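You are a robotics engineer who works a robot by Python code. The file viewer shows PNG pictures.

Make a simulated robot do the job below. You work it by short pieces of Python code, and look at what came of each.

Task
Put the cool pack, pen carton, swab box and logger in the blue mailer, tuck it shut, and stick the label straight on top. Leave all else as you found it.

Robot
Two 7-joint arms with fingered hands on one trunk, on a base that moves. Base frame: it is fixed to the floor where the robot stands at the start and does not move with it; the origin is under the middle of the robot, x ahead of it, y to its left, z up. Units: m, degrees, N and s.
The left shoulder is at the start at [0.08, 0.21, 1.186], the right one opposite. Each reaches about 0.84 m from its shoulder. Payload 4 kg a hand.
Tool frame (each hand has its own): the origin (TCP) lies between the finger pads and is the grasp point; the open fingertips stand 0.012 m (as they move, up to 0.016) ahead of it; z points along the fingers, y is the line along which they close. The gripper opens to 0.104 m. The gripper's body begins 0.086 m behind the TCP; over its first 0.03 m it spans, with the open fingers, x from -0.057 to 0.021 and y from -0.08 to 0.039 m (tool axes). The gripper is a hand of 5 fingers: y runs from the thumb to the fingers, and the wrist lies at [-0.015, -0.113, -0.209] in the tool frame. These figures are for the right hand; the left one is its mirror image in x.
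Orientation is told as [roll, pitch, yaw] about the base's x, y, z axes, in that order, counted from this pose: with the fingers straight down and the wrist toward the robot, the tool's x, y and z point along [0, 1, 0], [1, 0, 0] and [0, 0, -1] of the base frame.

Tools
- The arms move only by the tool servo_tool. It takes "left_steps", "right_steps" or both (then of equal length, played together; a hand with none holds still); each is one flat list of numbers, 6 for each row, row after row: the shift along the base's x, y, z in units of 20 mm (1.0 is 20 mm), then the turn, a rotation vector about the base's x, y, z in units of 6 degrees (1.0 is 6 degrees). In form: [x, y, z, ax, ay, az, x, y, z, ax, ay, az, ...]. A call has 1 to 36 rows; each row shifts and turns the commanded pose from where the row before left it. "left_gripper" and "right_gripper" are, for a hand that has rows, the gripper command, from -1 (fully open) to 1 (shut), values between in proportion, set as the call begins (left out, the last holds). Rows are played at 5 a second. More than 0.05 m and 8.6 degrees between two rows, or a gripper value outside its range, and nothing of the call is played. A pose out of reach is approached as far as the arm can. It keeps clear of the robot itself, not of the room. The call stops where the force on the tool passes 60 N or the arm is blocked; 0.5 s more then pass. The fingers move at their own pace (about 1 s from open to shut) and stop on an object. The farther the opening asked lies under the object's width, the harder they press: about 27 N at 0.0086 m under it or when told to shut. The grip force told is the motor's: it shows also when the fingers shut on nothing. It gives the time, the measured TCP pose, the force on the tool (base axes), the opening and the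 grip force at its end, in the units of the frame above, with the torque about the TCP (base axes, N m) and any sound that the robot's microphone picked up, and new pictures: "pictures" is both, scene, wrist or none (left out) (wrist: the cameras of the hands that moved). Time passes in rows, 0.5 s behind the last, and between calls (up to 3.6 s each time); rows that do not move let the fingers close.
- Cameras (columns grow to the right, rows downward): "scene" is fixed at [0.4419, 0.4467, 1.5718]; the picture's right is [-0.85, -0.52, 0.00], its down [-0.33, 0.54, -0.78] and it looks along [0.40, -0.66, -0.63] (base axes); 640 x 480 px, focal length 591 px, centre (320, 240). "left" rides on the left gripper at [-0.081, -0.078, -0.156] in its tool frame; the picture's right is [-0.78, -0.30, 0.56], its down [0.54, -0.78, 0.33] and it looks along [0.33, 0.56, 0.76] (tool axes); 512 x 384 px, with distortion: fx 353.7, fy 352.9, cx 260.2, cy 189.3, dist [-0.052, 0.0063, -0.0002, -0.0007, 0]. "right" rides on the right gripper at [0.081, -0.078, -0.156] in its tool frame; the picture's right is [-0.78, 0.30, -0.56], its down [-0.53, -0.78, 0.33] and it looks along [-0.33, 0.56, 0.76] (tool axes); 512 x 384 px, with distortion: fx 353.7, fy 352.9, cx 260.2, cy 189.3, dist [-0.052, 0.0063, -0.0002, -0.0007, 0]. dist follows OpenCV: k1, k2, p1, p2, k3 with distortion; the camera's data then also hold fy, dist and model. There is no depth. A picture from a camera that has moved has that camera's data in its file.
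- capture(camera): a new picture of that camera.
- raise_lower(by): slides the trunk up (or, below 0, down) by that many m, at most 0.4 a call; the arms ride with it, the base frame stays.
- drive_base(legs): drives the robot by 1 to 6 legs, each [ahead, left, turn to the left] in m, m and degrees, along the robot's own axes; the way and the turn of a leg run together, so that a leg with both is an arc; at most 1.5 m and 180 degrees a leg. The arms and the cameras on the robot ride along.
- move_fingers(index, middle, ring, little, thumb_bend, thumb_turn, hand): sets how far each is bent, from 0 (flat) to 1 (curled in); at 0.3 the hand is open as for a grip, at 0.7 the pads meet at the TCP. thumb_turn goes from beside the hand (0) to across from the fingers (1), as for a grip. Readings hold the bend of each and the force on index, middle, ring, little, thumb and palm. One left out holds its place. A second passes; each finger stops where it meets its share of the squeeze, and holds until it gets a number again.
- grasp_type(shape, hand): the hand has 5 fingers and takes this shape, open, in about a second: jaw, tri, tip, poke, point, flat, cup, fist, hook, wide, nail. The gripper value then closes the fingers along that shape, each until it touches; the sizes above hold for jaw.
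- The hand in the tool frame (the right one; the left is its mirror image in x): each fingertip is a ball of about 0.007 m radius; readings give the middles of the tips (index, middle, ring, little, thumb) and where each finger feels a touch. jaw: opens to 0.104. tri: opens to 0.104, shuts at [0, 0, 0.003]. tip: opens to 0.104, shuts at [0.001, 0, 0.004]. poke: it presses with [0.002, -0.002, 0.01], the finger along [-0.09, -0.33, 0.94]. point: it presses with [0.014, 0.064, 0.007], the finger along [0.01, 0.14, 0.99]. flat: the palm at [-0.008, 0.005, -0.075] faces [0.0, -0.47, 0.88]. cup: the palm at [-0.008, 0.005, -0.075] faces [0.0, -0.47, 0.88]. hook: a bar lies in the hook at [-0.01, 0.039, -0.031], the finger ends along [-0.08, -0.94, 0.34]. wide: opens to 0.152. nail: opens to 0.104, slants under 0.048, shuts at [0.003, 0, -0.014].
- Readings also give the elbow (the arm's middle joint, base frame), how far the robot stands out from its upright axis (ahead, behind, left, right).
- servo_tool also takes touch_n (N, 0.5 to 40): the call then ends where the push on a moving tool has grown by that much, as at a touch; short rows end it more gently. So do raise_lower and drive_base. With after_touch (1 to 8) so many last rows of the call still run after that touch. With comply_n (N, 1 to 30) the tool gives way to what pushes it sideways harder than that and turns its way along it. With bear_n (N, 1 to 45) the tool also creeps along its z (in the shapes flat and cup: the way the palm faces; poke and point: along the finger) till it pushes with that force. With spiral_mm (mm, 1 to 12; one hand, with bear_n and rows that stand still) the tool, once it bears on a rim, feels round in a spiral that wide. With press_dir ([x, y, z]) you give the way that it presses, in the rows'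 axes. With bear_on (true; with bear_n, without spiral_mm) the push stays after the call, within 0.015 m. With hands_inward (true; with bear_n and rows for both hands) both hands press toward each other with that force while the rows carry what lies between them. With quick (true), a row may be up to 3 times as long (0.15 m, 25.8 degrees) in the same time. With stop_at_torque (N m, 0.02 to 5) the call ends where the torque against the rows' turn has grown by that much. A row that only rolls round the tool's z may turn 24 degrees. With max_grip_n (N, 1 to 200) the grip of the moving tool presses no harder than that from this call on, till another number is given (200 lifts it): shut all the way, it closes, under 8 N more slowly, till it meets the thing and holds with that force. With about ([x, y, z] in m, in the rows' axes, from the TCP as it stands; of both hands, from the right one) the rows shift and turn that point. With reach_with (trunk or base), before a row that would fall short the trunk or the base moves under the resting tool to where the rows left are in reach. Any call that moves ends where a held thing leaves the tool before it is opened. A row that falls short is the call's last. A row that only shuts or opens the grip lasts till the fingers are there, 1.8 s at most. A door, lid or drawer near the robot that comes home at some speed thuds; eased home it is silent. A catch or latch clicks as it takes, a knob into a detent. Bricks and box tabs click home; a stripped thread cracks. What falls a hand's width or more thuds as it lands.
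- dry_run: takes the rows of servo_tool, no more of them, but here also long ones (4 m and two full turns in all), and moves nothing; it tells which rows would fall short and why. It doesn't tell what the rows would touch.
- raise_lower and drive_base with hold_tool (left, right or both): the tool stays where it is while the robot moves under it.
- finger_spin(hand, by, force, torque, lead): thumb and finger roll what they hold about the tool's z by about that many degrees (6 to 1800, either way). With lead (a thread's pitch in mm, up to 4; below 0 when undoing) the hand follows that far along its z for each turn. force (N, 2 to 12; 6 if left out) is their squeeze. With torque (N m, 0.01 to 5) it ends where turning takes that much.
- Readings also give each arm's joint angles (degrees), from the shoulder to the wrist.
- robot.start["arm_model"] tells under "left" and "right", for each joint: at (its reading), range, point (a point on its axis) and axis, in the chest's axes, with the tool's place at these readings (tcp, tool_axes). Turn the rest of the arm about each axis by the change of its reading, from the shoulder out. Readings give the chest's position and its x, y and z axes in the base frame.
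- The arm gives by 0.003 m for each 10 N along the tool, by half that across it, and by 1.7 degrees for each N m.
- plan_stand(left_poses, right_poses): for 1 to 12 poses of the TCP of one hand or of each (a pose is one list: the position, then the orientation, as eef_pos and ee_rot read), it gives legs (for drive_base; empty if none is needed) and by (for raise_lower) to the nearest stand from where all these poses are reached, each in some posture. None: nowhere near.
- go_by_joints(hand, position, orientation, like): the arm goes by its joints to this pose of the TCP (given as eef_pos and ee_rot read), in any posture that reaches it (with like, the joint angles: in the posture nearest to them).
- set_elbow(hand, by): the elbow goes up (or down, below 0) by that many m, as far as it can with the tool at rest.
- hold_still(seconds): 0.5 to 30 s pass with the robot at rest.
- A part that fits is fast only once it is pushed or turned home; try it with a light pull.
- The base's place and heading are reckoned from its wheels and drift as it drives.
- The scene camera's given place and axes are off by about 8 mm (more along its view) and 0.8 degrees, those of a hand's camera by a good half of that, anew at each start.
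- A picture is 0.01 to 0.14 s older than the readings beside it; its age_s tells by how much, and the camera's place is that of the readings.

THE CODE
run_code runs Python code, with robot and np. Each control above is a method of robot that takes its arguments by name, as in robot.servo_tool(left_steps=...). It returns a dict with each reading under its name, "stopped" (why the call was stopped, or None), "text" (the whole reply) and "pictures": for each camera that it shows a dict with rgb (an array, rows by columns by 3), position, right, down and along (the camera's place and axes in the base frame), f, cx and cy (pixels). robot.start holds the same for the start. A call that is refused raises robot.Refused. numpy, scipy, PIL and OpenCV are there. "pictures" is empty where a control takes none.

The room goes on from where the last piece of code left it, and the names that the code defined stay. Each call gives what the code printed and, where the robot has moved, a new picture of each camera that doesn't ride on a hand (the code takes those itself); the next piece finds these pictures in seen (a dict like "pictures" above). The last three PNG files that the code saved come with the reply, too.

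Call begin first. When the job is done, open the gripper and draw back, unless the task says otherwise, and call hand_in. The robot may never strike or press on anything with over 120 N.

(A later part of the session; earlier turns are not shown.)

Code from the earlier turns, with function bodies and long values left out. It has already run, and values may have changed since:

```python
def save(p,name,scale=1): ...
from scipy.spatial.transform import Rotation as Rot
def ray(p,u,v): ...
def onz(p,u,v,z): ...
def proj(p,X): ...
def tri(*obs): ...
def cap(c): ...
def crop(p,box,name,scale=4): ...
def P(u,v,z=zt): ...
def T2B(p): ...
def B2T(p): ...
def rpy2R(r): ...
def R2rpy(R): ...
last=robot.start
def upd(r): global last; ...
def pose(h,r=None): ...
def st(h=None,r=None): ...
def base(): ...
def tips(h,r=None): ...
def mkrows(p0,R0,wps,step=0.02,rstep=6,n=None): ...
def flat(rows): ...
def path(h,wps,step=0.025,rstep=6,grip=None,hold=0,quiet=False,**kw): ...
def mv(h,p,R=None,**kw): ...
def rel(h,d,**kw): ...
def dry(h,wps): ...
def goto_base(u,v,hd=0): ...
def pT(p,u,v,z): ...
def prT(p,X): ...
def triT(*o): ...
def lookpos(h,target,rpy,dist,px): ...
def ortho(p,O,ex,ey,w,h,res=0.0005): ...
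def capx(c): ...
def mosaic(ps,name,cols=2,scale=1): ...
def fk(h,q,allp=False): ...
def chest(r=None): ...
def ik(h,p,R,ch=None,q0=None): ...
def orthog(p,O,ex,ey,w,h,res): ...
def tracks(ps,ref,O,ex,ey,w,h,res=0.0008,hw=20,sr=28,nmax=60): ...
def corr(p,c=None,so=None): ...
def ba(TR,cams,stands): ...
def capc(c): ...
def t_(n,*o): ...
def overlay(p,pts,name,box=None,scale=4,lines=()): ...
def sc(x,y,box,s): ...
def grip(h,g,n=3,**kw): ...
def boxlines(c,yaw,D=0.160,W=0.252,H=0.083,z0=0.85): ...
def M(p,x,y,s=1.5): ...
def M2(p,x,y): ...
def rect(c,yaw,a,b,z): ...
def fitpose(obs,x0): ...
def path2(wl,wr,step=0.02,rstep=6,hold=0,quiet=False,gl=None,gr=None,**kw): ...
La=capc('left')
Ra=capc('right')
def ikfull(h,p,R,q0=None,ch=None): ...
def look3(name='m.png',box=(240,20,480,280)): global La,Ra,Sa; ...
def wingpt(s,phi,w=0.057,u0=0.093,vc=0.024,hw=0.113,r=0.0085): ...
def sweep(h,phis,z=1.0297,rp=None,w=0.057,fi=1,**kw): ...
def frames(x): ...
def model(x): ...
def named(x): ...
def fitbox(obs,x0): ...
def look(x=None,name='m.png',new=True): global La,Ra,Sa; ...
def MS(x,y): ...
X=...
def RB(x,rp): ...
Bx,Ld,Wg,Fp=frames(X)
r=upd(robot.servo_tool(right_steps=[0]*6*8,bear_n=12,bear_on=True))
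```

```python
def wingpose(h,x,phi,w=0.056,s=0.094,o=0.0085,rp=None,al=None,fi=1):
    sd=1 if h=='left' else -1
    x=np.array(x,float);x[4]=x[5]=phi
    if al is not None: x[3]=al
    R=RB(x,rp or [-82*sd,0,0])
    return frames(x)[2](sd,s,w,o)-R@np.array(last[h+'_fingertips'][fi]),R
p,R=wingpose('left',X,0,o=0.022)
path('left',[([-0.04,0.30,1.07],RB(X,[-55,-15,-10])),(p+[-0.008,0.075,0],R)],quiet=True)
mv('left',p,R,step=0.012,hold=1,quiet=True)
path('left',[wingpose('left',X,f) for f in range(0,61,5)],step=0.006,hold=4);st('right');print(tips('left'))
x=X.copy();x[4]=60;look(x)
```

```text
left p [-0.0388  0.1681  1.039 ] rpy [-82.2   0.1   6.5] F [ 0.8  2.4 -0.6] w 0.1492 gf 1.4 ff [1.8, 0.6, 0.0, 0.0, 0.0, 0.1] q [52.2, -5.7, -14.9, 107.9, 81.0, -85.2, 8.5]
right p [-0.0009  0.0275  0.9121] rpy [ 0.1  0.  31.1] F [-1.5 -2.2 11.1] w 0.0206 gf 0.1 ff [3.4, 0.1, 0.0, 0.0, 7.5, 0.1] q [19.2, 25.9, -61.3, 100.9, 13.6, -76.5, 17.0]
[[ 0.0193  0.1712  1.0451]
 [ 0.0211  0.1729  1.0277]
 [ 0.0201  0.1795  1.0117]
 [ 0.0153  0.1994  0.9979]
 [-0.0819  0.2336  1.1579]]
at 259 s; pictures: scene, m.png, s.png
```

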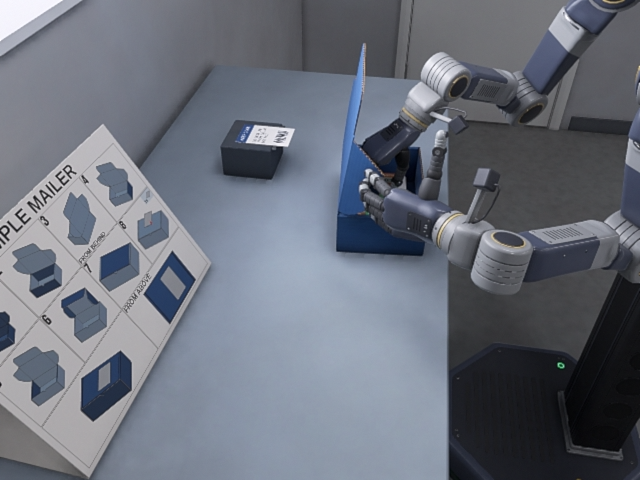

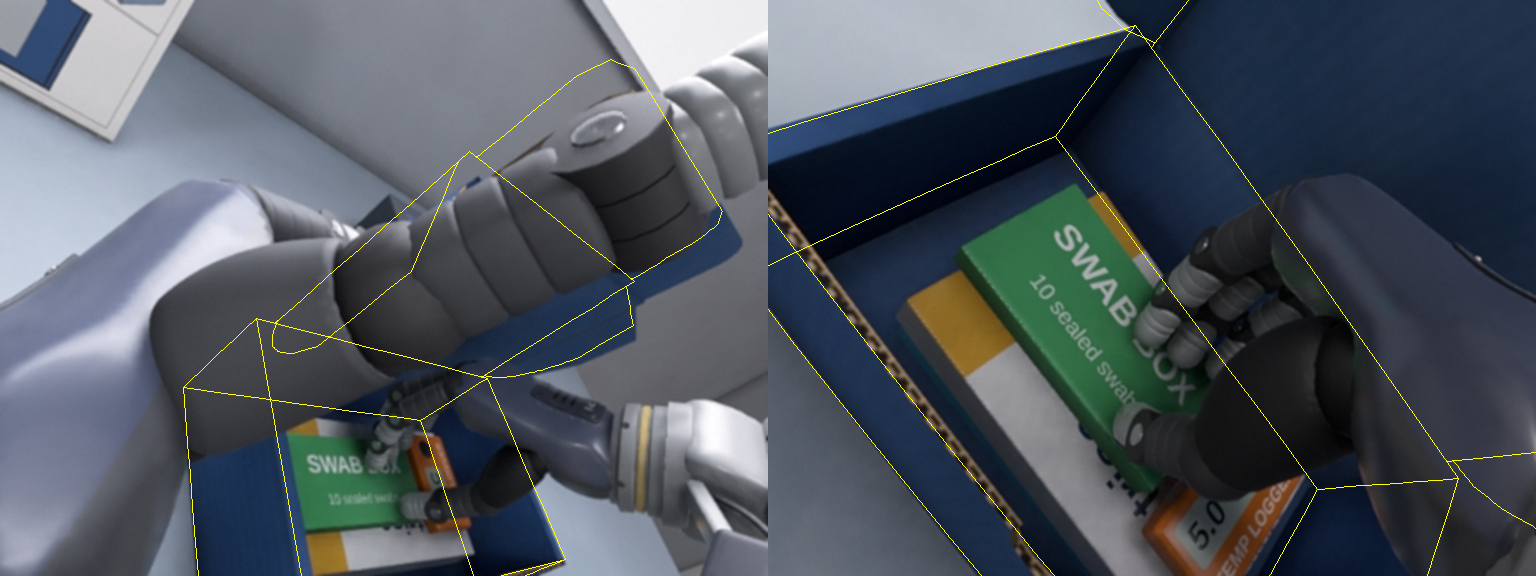

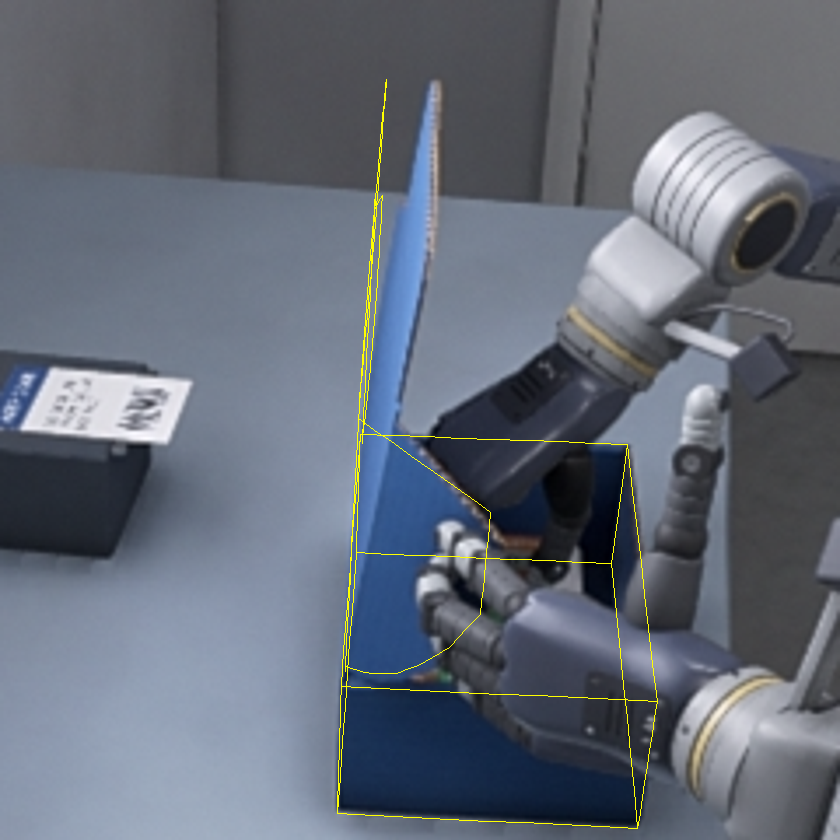

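```python
path('left',[wingpose('left',X,f,al=1+7*np.cos(np.radians(f))) for f in range(55,101,5)],step=0.006,hold=4);st('right');print(tips('left'))
x=X.copy();x[4]=100;x[3]=0;look(x)
```

```text
left p [-0.0467  0.1286  1.0413] rpy [-81.7   0.2   6.1] F [ 0.5  2.  -0.4] w 0.149 gf 1.6 ff [0.1, 1.2, 0.1, 0.1, 0.0, 0.1] q [52.3, -11.5, -20.5, 112.9, 77.1, -81.2, 8.5]
right p [-0.0008  0.0278  0.912 ] rpy [-0.2 -0.3 30.9] F [ 0.4  0.6 13. ] w 0.0211 gf 0.0 ff [0.9, 0.0, 0.0, 0.0, 12.0, 0.1] q [19.1, 25.7, -61.5, 100.9, 13.0, -76.3, 17.1]
[[ 0.0121  0.1311  1.0467]
 [ 0.0133  0.133   1.0299]
 [ 0.0123  0.1398  1.0139]
 [ 0.0076  0.1598  1.0003]
 [-0.089   0.1934  1.1608]]
at 262 s; pictures: scene, m.png, s.png
```

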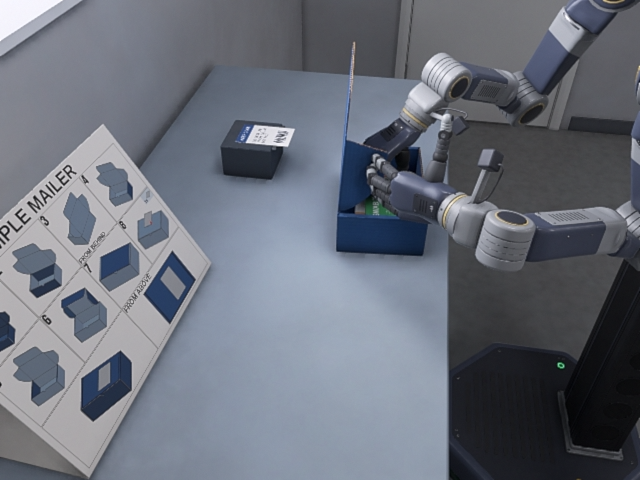

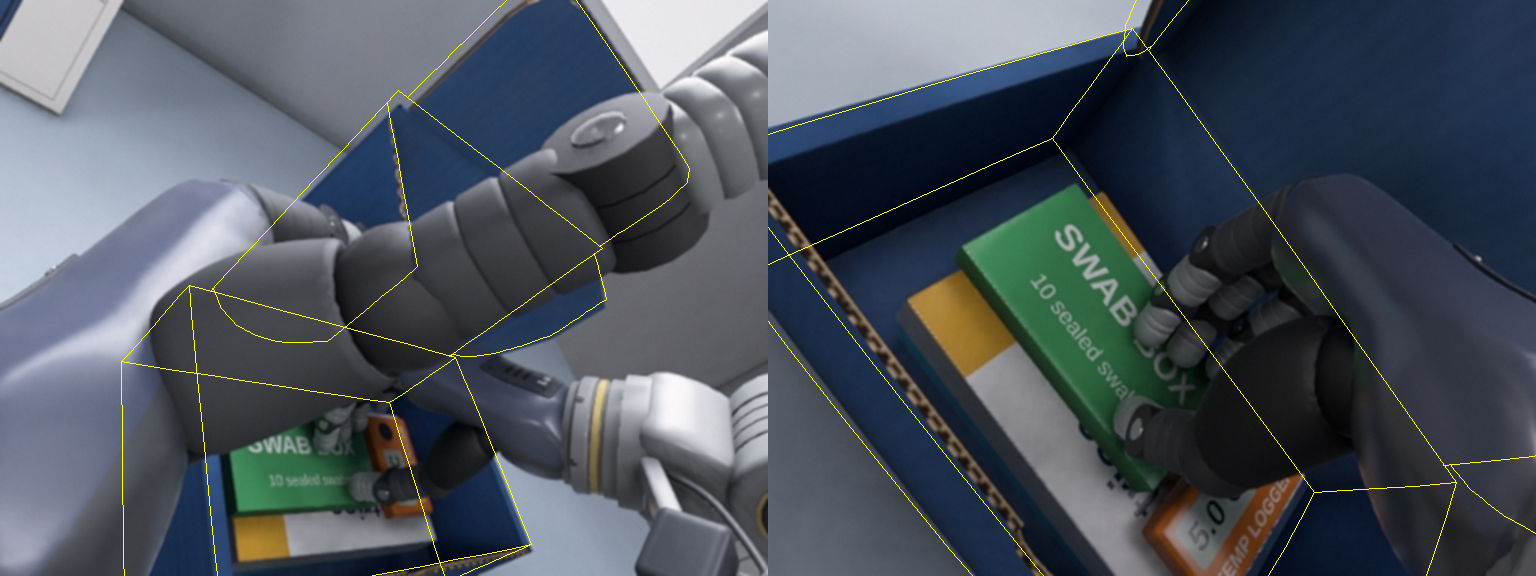

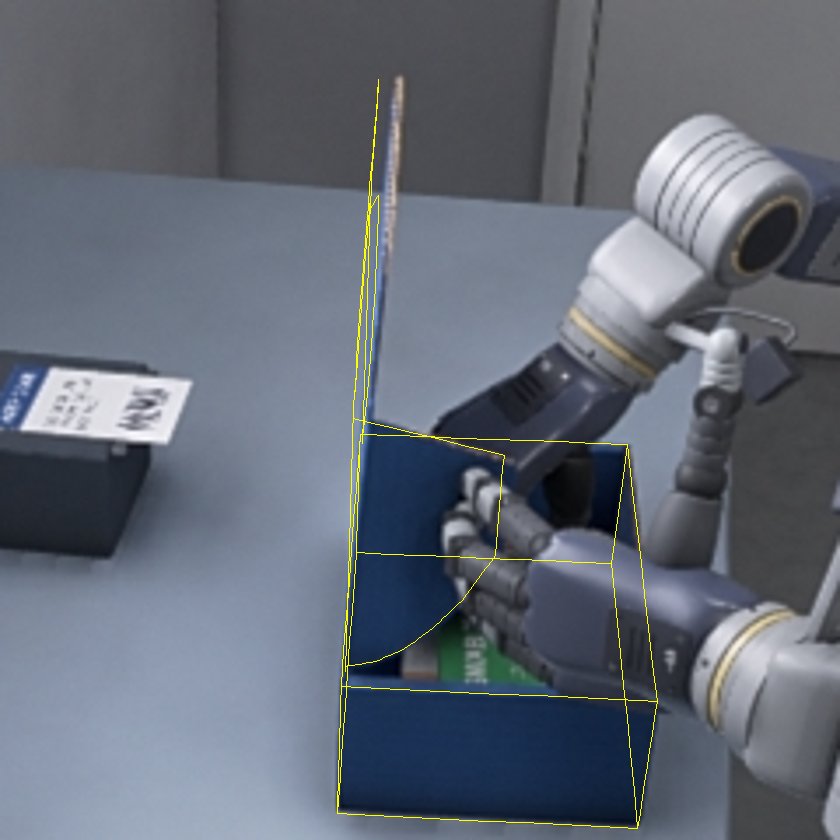

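```python
path('left',[wingpose('left',X,f,al=1+5*np.cos(np.radians(f))) for f in range(105,141,5)],step=0.006,hold=5);st('right');print(tips('left'))
x=X.copy();x[4]=140;x[3]=-2;look(x,'m0.png')
path('left',[wingpose('left',X,f,al=1) for f in range(130,59,-10)],step=0.008,hold=3);print(tips('left'))
look(None)
```

```text
left p [-0.0226  0.0932  1.0449] rpy [-82.3  -0.3   6.2] F [-1.3  0.2  0.2] w 0.149 gf 0.3 ff [0.5, 0.9, 0.0, 0.1, 0.1, 0.0] q [48.3, -10.4, -26.8, 111.6, 74.4, -71.0, 10.3]
right p [-0.0006  0.0279  0.9125] rpy [-0.3 -0.1 31.2] F [ 1.   1.7 12.2] w 0.0196 gf 0.1 ff [0.1, 0.1, 0.2, 0.1, 11.7, 0.0] q [19.0, 25.9, -61.3, 100.9, 13.2, -76.5, 17.1]
[[ 0.0361  0.0958  1.0509]
 [ 0.0356  0.0971  1.0333]
 [ 0.0366  0.1042  1.018 ]
 [ 0.0315  0.1248  1.0043]
 [-0.0662  0.159   1.1634]]
left p [-0.038   0.1667  1.0395] rpy [-81.9  -0.2   6.2] F [-0.1 -0.3  0.5] w 0.1488 gf 0.0 ff [0.1, 0.0, 0.1, 0.0, 0.1, 0.1] q [53.3, -5.7, -16.4, 108.0, 80.7, -85.2, 8.2]
[[ 0.0205  0.1697  1.0456]
 [ 0.0212  0.1707  1.028 ]
 [ 0.0211  0.178   1.0125]
 [ 0.016   0.1987  0.9989]
 [-0.0813  0.2317  1.1585]]
at 270 s; pictures: scene, m0.png, m.png, s.png
```

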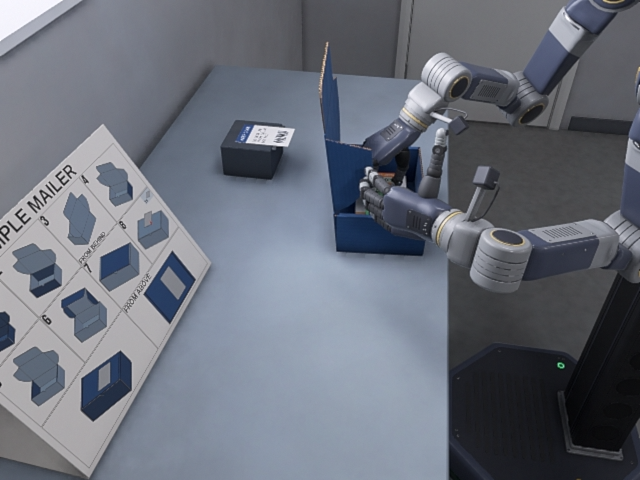

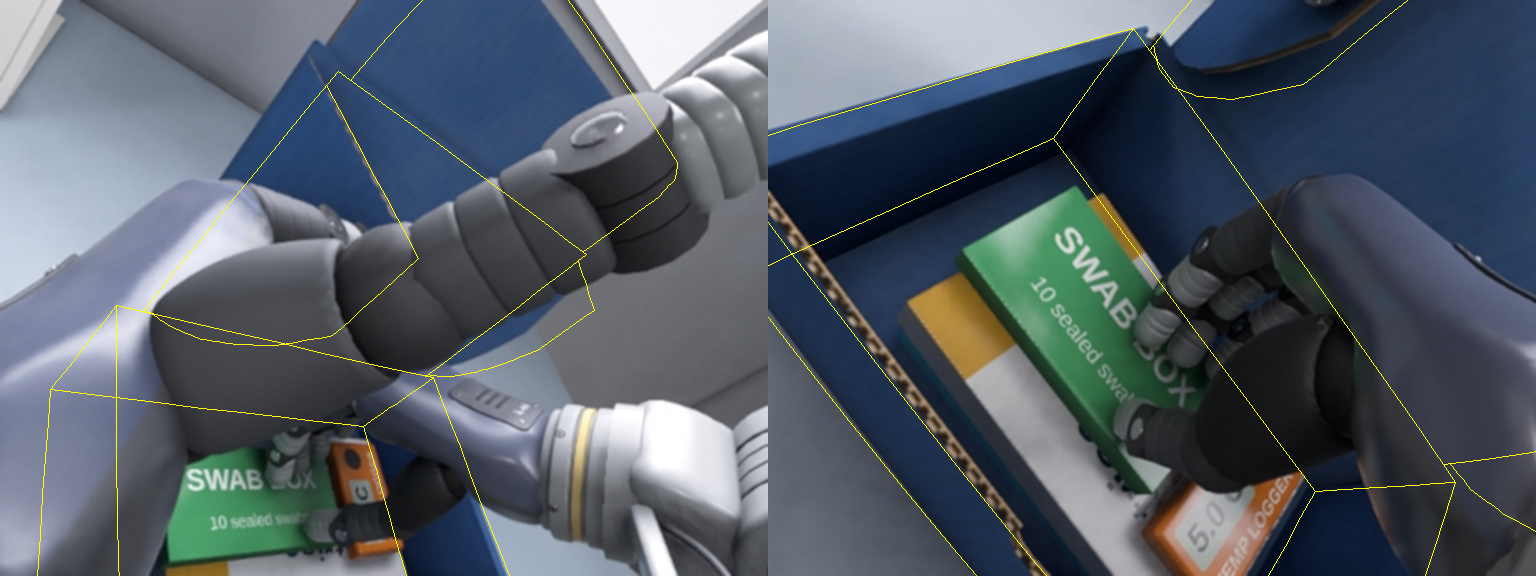

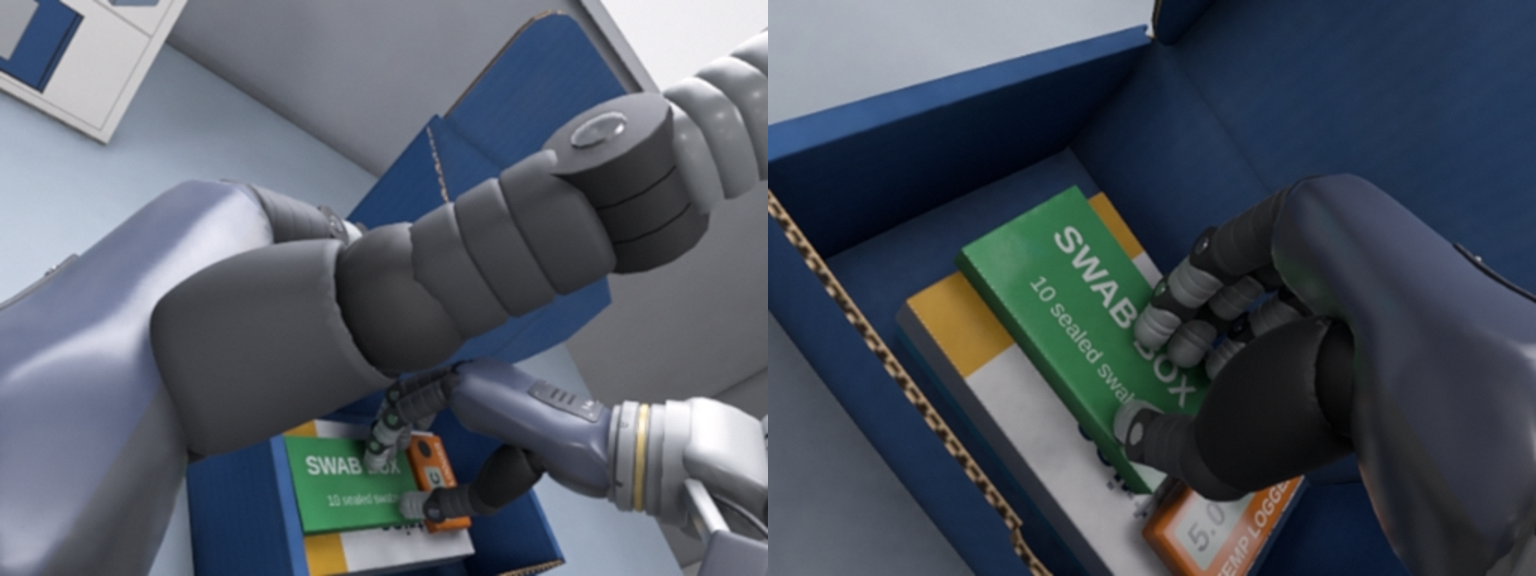

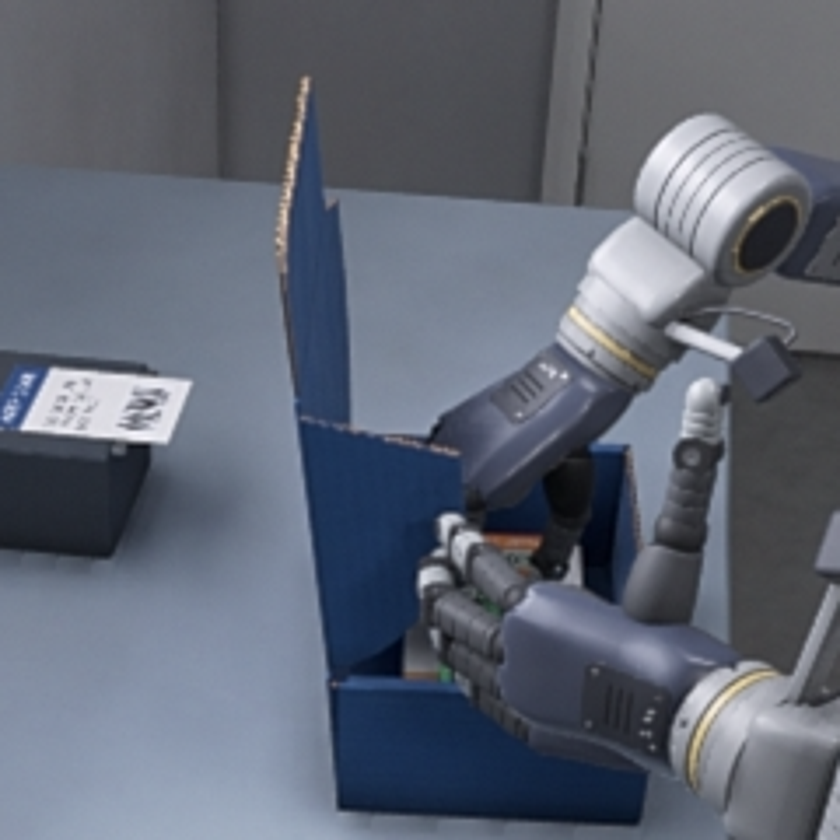

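```python
mv('left',[-0.06,0.27,1.08],[-50,-15,-15],quiet=True,hold=1)
upd(robot.grasp_type(shape='jaw',hand='left'));upd(robot.hold_still(seconds=1));st()
look(None)
```

```text
left p [-0.0608  0.2713  1.0789] rpy [-50.1 -14.9 -14.7] F [ 0.1 -0.  -0.2] w 0.0959 gf 0.0 ff [0.0, 0.0, 0.0, 0.0, 0.0, 0.0] q [60.6, 22.5, -14.1, 103.1, 84.7, -108.3, -6.5]
right p [-0.0008  0.0282  0.9123] rpy [-0.2 -0.1 31.1] F [-0.4 -0.6 11.6] w 0.0217 gf 0.1 ff [0.9, 0.0, 0.0, 0.0, 10.1, 0.1] q [19.0, 25.8, -61.3, 100.8, 13.0, -76.5, 17.0]
at 274 s; pictures: scene, m.png, s.png
```

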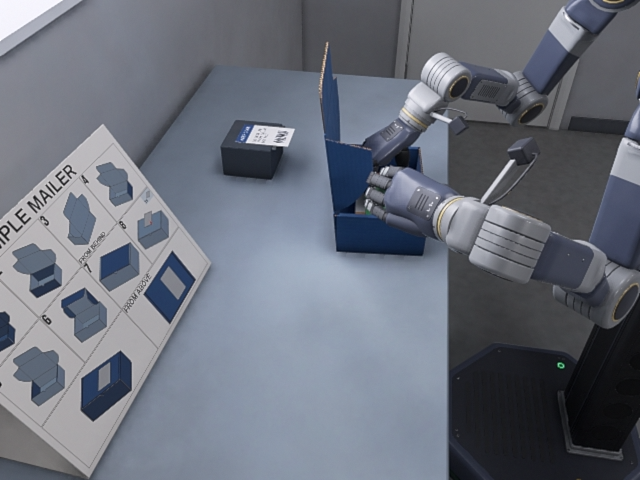

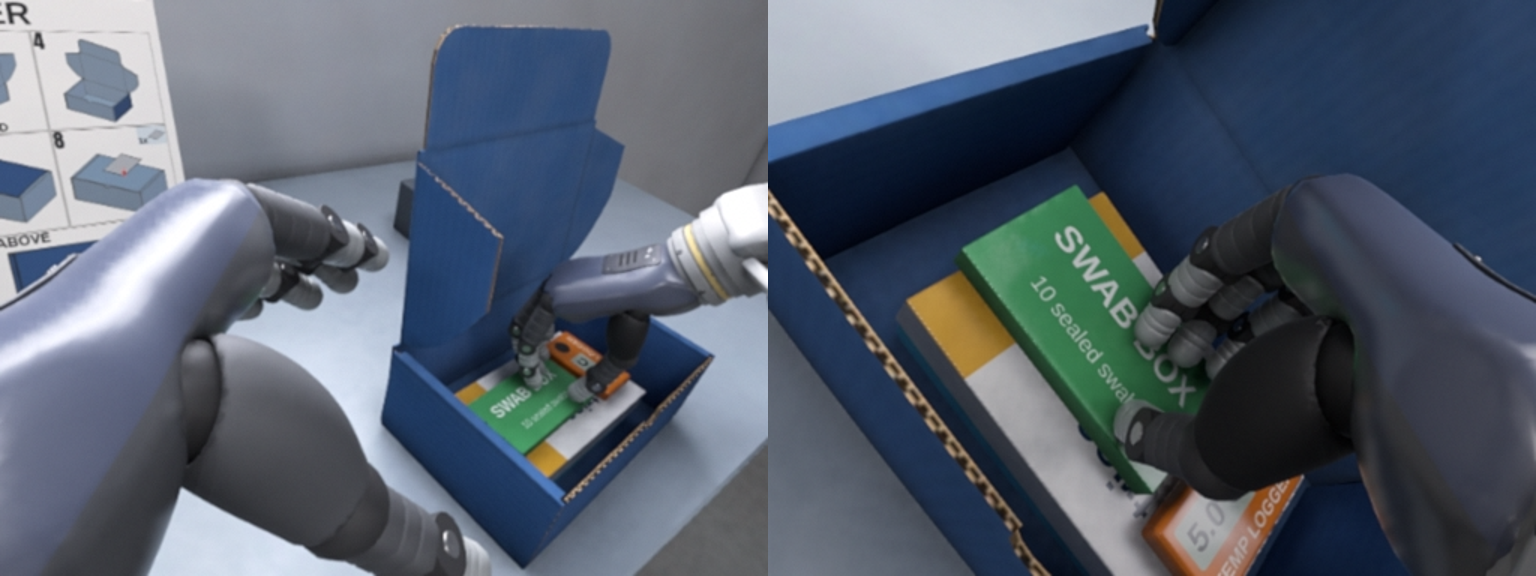

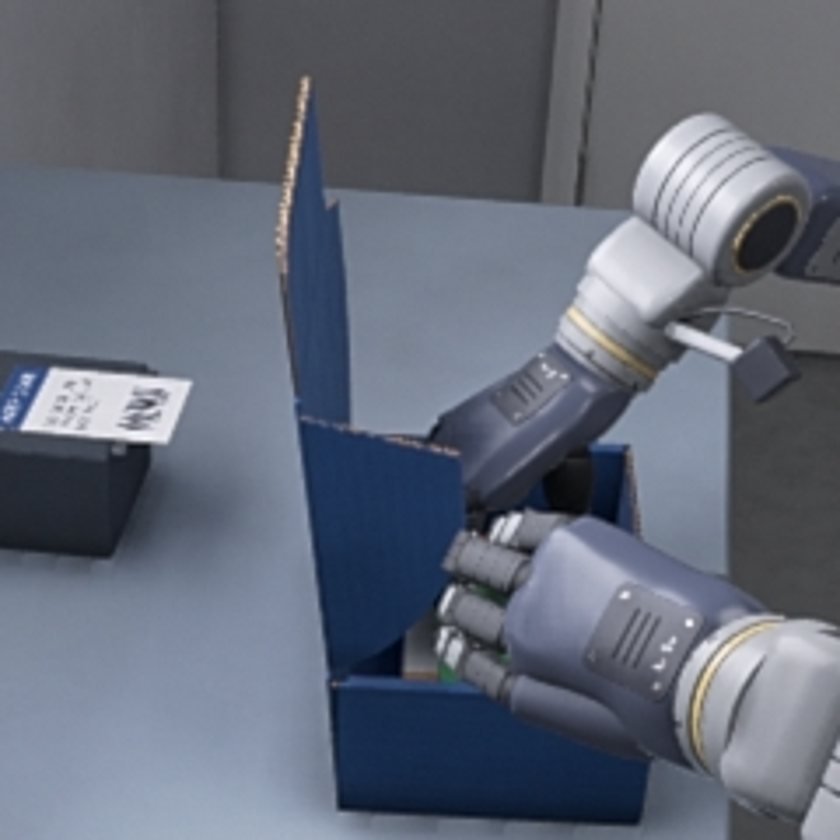

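```python
X=fitbox([('BLb',MS(337,808)),('lidL',MS(297,402)),('wingL',MS(461,453)),('wingR',MS(338,201)),('lidL',M(La,421,152)),('lidR',M(La,596,125)),('wingL',M(La,500,237)),('wingbL',M(La,490,310)),('wingR',M(La,624,146)),('BLb',M(La,383,422)),('FLb',M(La,525,566)),('FRt',M(La,713,358)),('FLt',M(La,561,503)),('flapL',M(La,440,35)),('flapR',M(La,608,33))],[0.005,0.02,6,-8,90,0,0])
look(X,new=False)
```

```text
fit [ 0.0056  0.0192  6.2039 -9.5234 87.5648 -1.5061 -1.37  ] res [-0.7  1.3 -0.4  1.  -0.5 -0.8 -1.5 -1.5  0.3  0.   1.4 -3.9  0.6 -3.  -1.   3.4  1.2 -2.  -1.6  0.3 -2.3  1.9  0.9 -2.7  1.  -0.1  0.8  0.3 -1.1  2.3]
at 274 s; pictures: m.png, s.png
```

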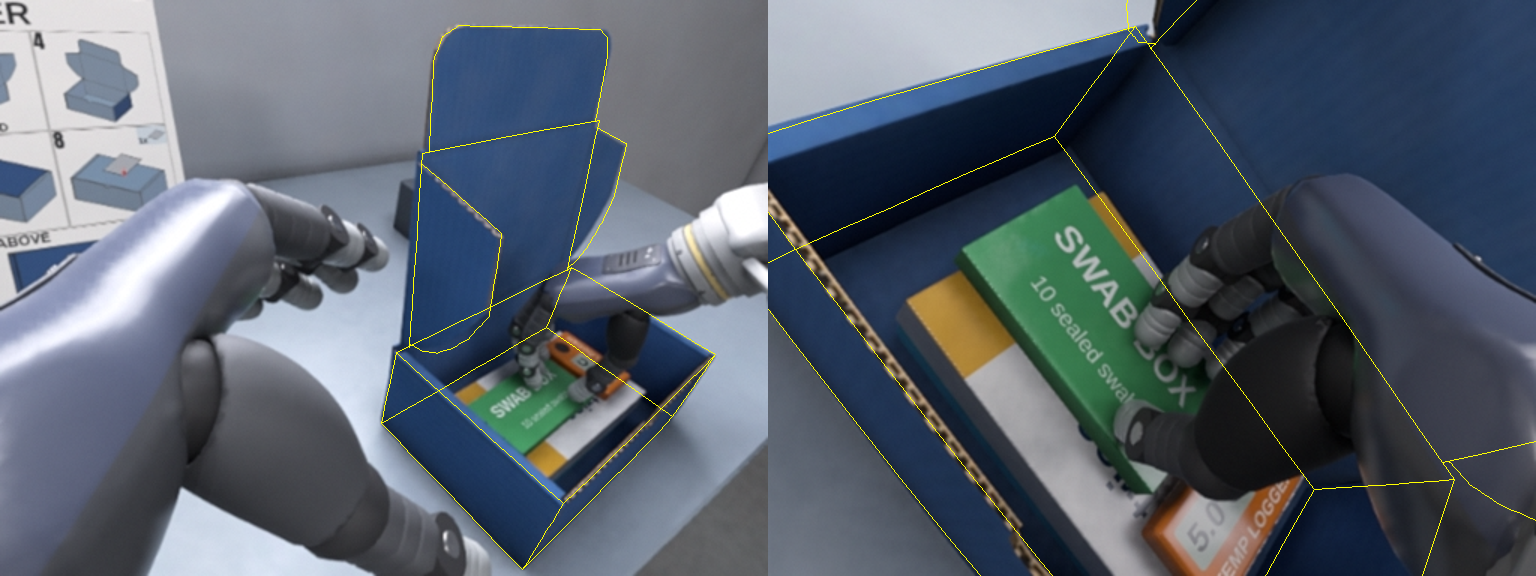

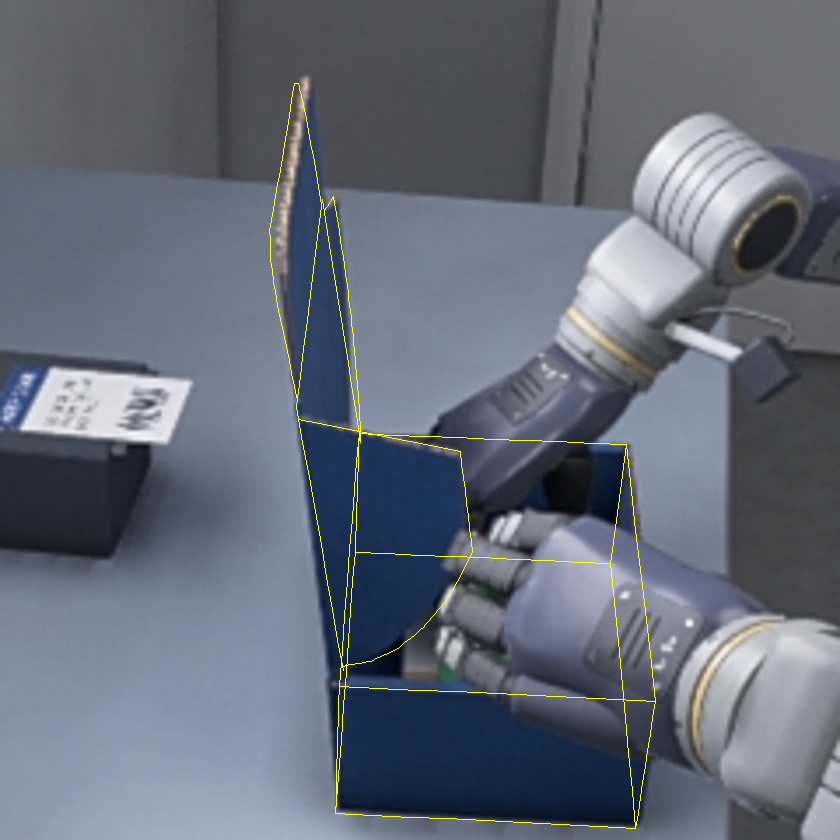

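```python
Bx,Ld,Wg,Fp=frames(X)
rel('right',[0,0,0.03],step=0.005,quiet=True)
path('right',[(Bx(-0.03,0.0,0.15),None),(Bx(-0.09,-0.12,0.22),RB(X,[5,-15,25]))],step=0.015)
def flappose(x,phi,t=0.058,v=0.02,al=None,pitch=None,yaw=0):
    x=np.array(x,float);x[6]=phi
    if al is not None:x[3]=al
    return frames(x)[3](t,v),RB(x,[0,-(10+0.72*phi) if pitch is None else pitch,yaw])
for zc in [1.265,1.33,1.40]:
    q=None;ch=(-0.45,0.01,zc)
    for f in [0,30,60,100]:
        o=ikfull('right',*flappose(X,f),q,ch);q=o[0];print(zc,f,*o)
    print(*ikfull('left',Bx(0.05,0.09,0.19),RB(X,[-82,0,0]),None,ch))
```

```text
right p [-0.0705 -0.1108  1.0722] rpy [  4.8 -14.9  31.2] F [-0.6  0.1  0.1] w 0.0218 gf 0.1 ff [0.1, 0.0, 0.0, 0.1, 0.0, 0.0] q [48.6, 18.9, -43.5, 137.3, 41.9, -98.1, -4.9]
1.265 0 [ -5.  66. -43.  86.  14. -99.  43.] 0.0 elbow [-0.104 -0.19   1.131] wrist [-0.033  0.022  1.331]
1.265 30 [  2.  53. -57. 106.  -8. -90.  51.] 0.0 elbow [-0.14  -0.225  1.077] wrist [-0.121  0.012  1.261]
1.265 60 [ 15.  41. -81. 111. -41. -78.  68.] 0.0 elbow [-0.19  -0.269  1.037] wrist [-0.169  0.004  1.161]
1.265 100 [  20.   44. -111.   92.  -78.  -88.  106.] 0.0 elbow [-0.178 -0.29   1.055] wrist [-0.175  0.006  1.002]
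[ 42.   6. -27.  98.  79. -64.  13.] 0.0 elbow [-0.368  0.236  0.965] wrist [-0.09   0.307  1.054]
1.33 0 [ -3.  57. -46.  87.   9. -92.  44.] 0.0 elbow [-0.128 -0.201  1.156] wrist [-0.03   0.02   1.334]
1.33 30 [  5.  41. -60. 104. -18. -81.  53.] 0.0 elbow [-0.185 -0.233  1.098] wrist [-0.117  0.009  1.261]
1.33 60 [ 22.  31. -88. 105. -53. -69.  76.] 0.0 elbow [-0.237 -0.276  1.073] wrist [-0.169  0.003  1.162]
1.33 100 [  20.   36. -110.   80.  -87.  -86.  115.] 0.0 elbow [-0.208 -0.28   1.092] wrist [-0.171  0.006  1.006]
[ 44.   4. -28.  88.  84. -63.  -1.] 0.0 elbow [-0.376  0.229  1.03 ] wrist [-0.088  0.311  1.058]
1.4 0 [ -1.  47. -49.  86.   3. -83.  45.] 0.0 elbow [-0.162 -0.211  1.187] wrist [-0.031  0.018  1.331]
1.4 30 [  7.  29. -61.  99. -28. -69.  55.] 0.0 elbow [-0.238 -0.234  1.134] wrist [-0.116  0.01   1.261]
1.4 60 [ 18.   6. -68.  95. -77. -45.  80.] 0.0 elbow [-0.355 -0.225  1.101] wrist [-0.169  0.005  1.159]
1.4 100 [  18.   18.  -90.   63. -111.  -77.  129.] 0.0 elbow [-0.29  -0.247  1.115] wrist [-0.17   0.004  1.003]
[ 43.   4. -27.  74.  91. -62. -16.] 0.0 elbow [-0.376  0.229  1.1  ] wrist [-0.091  0.313  1.055]
at 281 s; pictures: scene
```

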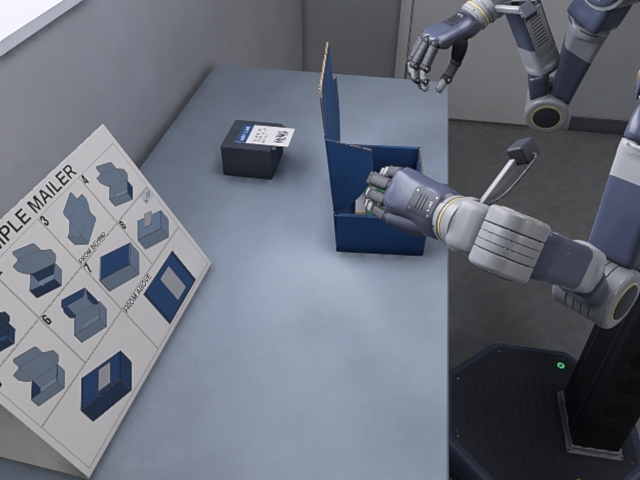

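```python
def backpose(h,x,v=0.087,n=-0.014,s=0.105):
    sd=1 if h=='left' else -1;R=RB(x,[-85*sd,-x[3],0])
    return frames(x)[1](s,sd*v,n)-R@np.array([0.011*sd,0.0596,0.004]),R
p,R=backpose('left',X,v=0.16,n=-0.02)
path('left',[(p+[0,0.03,0.01],R),(p,R),backpose('left',X,n=-0.02)],step=0.015,grip=-1,quiet=True)
mv('left',*backpose('left',X),step=0.003,touch_n=2);print(tips('left'))
upd(robot.grasp_type(shape='tri',hand='right'))
p,R=flappose(X,0,t=0.11)
path('right',[([-0.04,-0.06,1.22],RB(X,[0,-20,10])),(p+[0,0,0.01],R),(p,R)],grip=0.1,hold=2)
look(X)
```

```text
left p [0.048  0.1147 1.0592] rpy [-85.    9.4   6.1] F [-1.  -0.6 -0.3] w 0.0959 gf 0.1 ff [0.2, 0.0, 0.0, 0.0, 0.0, 0.1] q [37.0, 8.0, -21.4, 101.2, 73.9, -67.5, 29.4]
[[ 0.1074  0.1178  1.0553]
 [ 0.1046  0.1176  1.0382]
 [ 0.102   0.1238  1.0224]
 [ 0.0946  0.1439  1.009 ]
 [-0.0099  0.1068  1.0684]]
right p [0.1251 0.0529 1.196 ] rpy [  0.  -10.5   6.3] F [ 0.2 -0.4 -0.7] w 0.0463 gf 0.1 ff [0.0, 0.1, 0.2, 0.0, 0.0, 0.1] q [4.7, 87.3, -61.8, 82.4, 39.3, -94.2, 56.0]
at 293 s; pictures: scene, m.png, s.png
```

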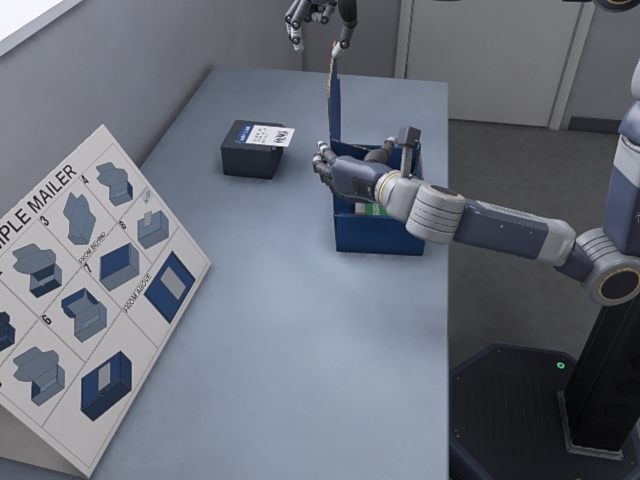

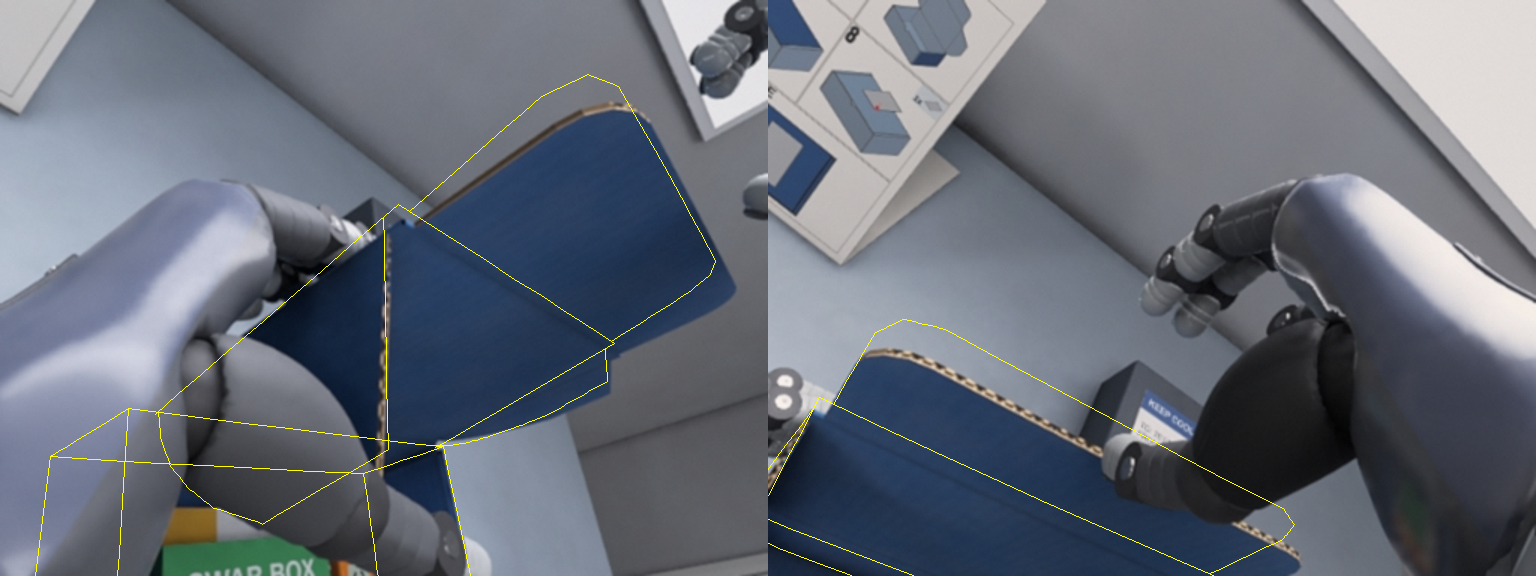

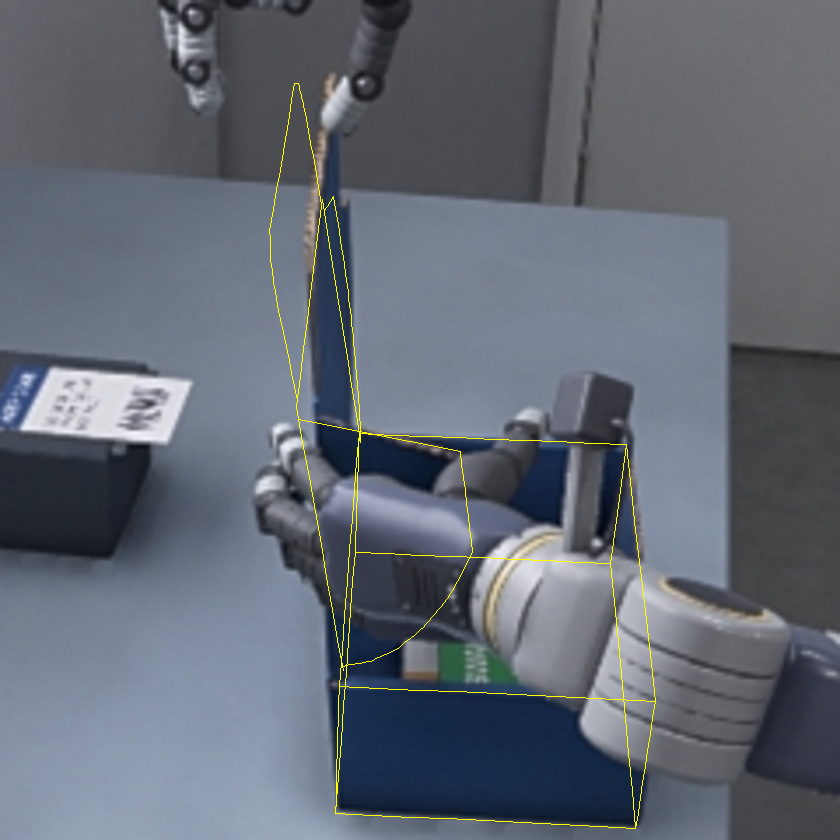

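```python
X2=fitbox([('BLb',MS(337,808)),('FLb',MS(641,826)),('lidL',MS(316,402)),('lidL',M(La,408,219)),('lidL',M(Ra,818,409)),('flapL',M(La,612,103)),('flapR',M(La,735,290)),('flapL',M(Ra,878,349)),('flapR',M(Ra,1300,555)),('wingR',M(La,611,392))],[0.0056,0.019,6.2,-6,88,0,0])
X2[:3]=X[:3];X2[4]=88;X2[5]=0
look(X2,new=False)
print(flappose(X2,X2[6])[0])
```

```text
fit [ 0.005   0.0174  6.1314 -7.5382 88.      1.7497  3.3205] res [-0.3  0.7 -1.5 -0.2 -2.2  0.1 -1.5 -0.2 -1.9  0.8 -0.4  1.3 -6.9  2.6  7.3  0.1 -0.6 -0.2  1.6 -0.5]
[0.1053 0.0502 1.1465]
at 293 s; pictures: m.png, s.png
```

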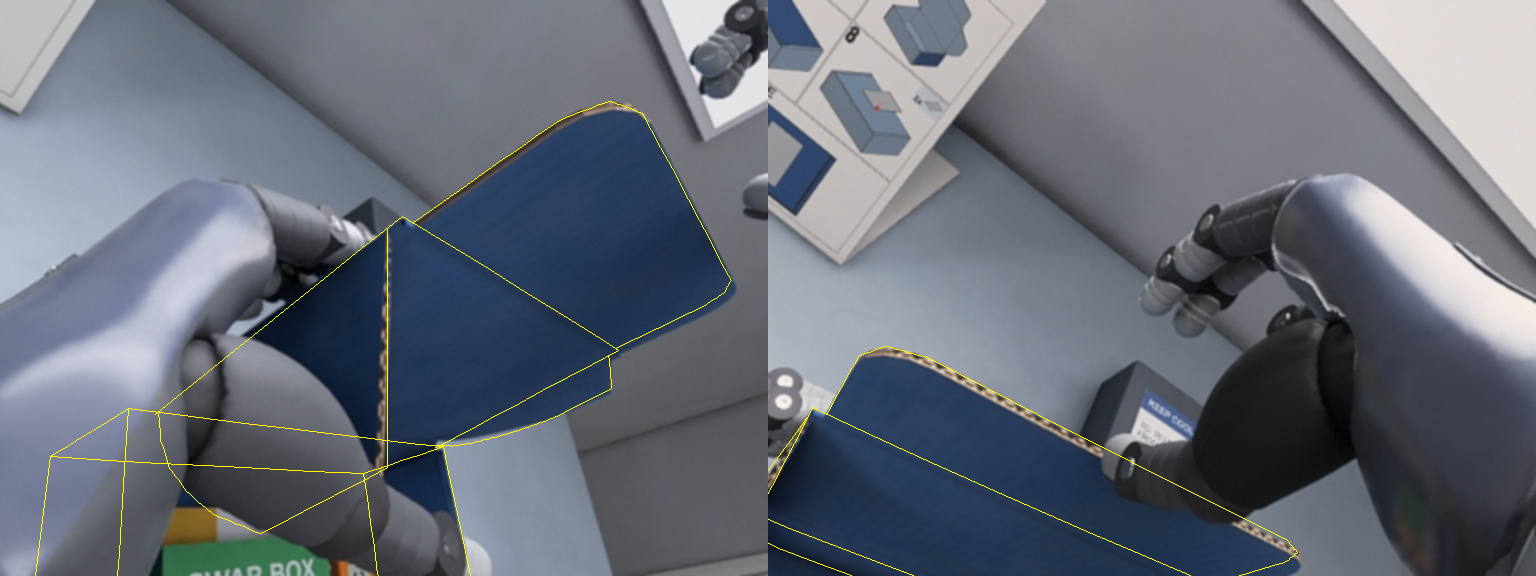

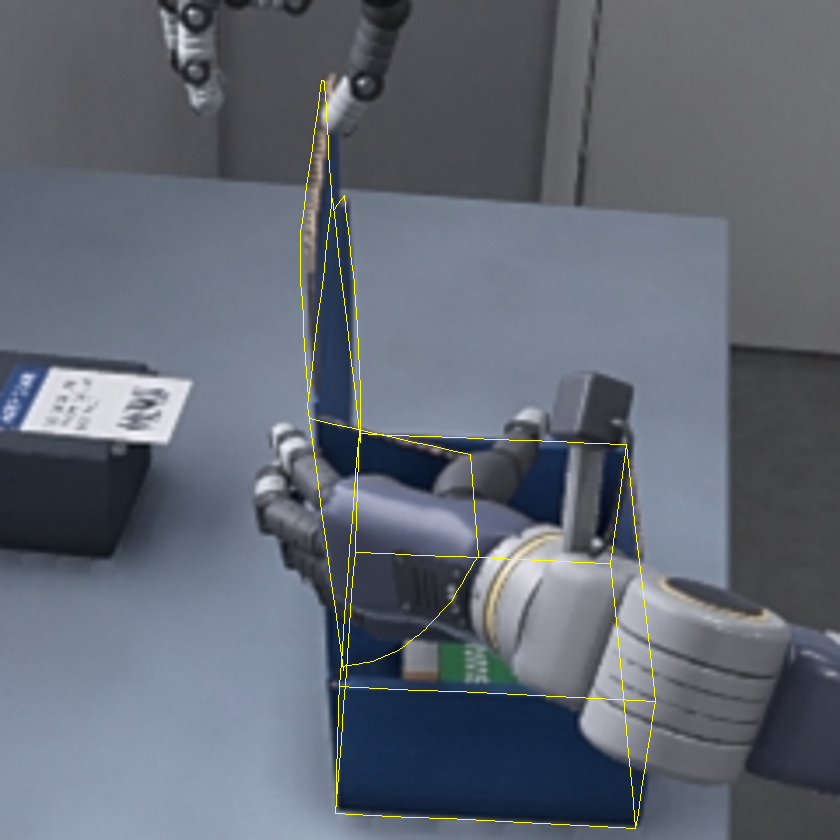

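```python
X=X2.copy();X[3]=-7
path('right',[flappose(X,3,t=0.10),flappose(X,4,t=0.060)],step=0.008,touch_n=3)
r=grip('right',0.95,n=5,max_grip_n=8);print(tips('right'),r['right_touch'])
path('right',[flappose(X,f,t=0.060) for f in range(8,46,4)],step=0.005,touch_n=14,hold=2);st('left');print(last['right_touch'])
x=X.copy();x[6]=44;look(x)
```

```text
right p [0.1027 0.0508 1.1486] rpy [  0.2 -12.8   6.2] F [-0.1 -0.6  0.3] w 0.0463 gf 0.0 ff [0.0, 0.1, 0.1, 0.1, 0.1, 0.1] q [8.0, 80.6, -67.1, 92.1, 33.3, -93.1, 62.4]
right p [0.1019 0.0508 1.1482] rpy [  0.2 -12.8   6.2] F [ 0.1  0.7 -0.8] w 0.0029 gf 0.0 ff [0.0, 0.1, 0.1, 0.1, 0.2, 0.0] q [8.0, 80.5, -67.2, 92.3, 33.2, -93.2, 62.5]
Traceback (most recent call last):
  File "code61", line 3, in <module>
    r=grip('right',0.95,n=5,max_grip_n=8);print(tips('right'),r['right_touch'])
                                                              ~^^^^^^^^^^^^^^^
KeyError: 'right_touch'
at 300 s; pictures: scene
```

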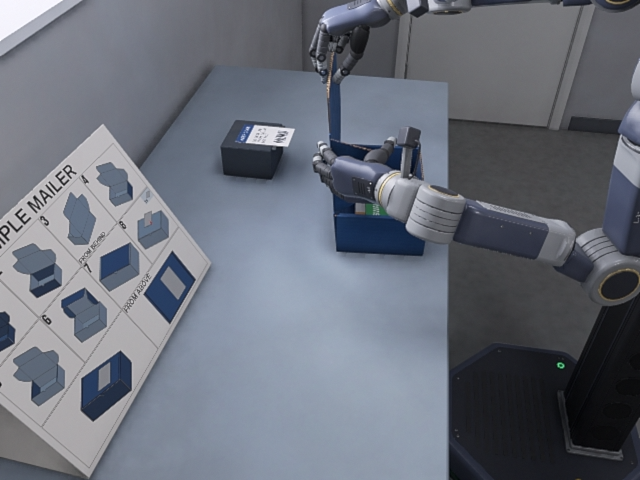

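```python
r=grip('right',1,n=5,max_grip_n=8);print(tips('right'),r.get('right_touch'))
```

```text
right p [0.1021 0.0504 1.1481] rpy [  0.1 -12.7   6.1] F [-0.8 -0.7  0.1] w 0.0002 gf 8.5 ff [3.8, 3.3, 0.0, 0.0, 7.0, 0.1] q [8.0, 80.5, -67.1, 92.3, 33.3, -93.2, 62.5]
[[0.1091 0.0598 1.1457]
 [0.1109 0.0437 1.1456]
 [0.0863 0.0231 1.2116]
 [0.0841 0.0115 1.2144]
 [0.096  0.0502 1.1441]] [[0.0086, 0.0017, 0.0028], [-0.0078, 0.0017, 0.0024], None, None, [-0.0001, -0.0018, 0.0042]]
at 304 s; pictures: scene
```

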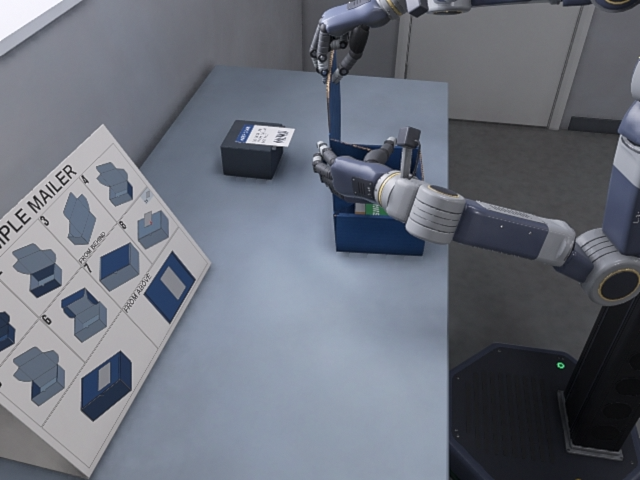

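```python
path('right',[flappose(X,f,t=0.060) for f in range(8,46,4)],step=0.005,touch_n=14,hold=2);st('left');print(last.get('right_touch'))
x=X.copy();x[6]=44;look(x)
```

```text
right p [0.0611 0.0449 1.1436] rpy [  0.1 -42.    6.4] F [-0.8  0.1  9.3] w 0.0013 gf 8.3 ff [6.3, 4.8, 0.0, 0.1, 9.5, 0.0] q [14.0, 72.8, -89.0, 113.7, -4.9, -93.1, 82.8]
left p [0.0476 0.1146 1.0596] rpy [-85.1   9.3   6.1] F [0.  0.1 0.2] w 0.0959 gf 0.1 ff [0.1, 0.0, 0.0, 0.0, 0.0, 0.0] q [38.3, 8.0, -22.9, 101.1, 74.1, -67.2, 29.2]
[[0.0106, 0.0119, -0.015], [-0.0089, 0.0022, 0.0021], None, None, [0.0004, -0.0007, 0.005]]
at 309 s; pictures: scene, m.png, s.png
```

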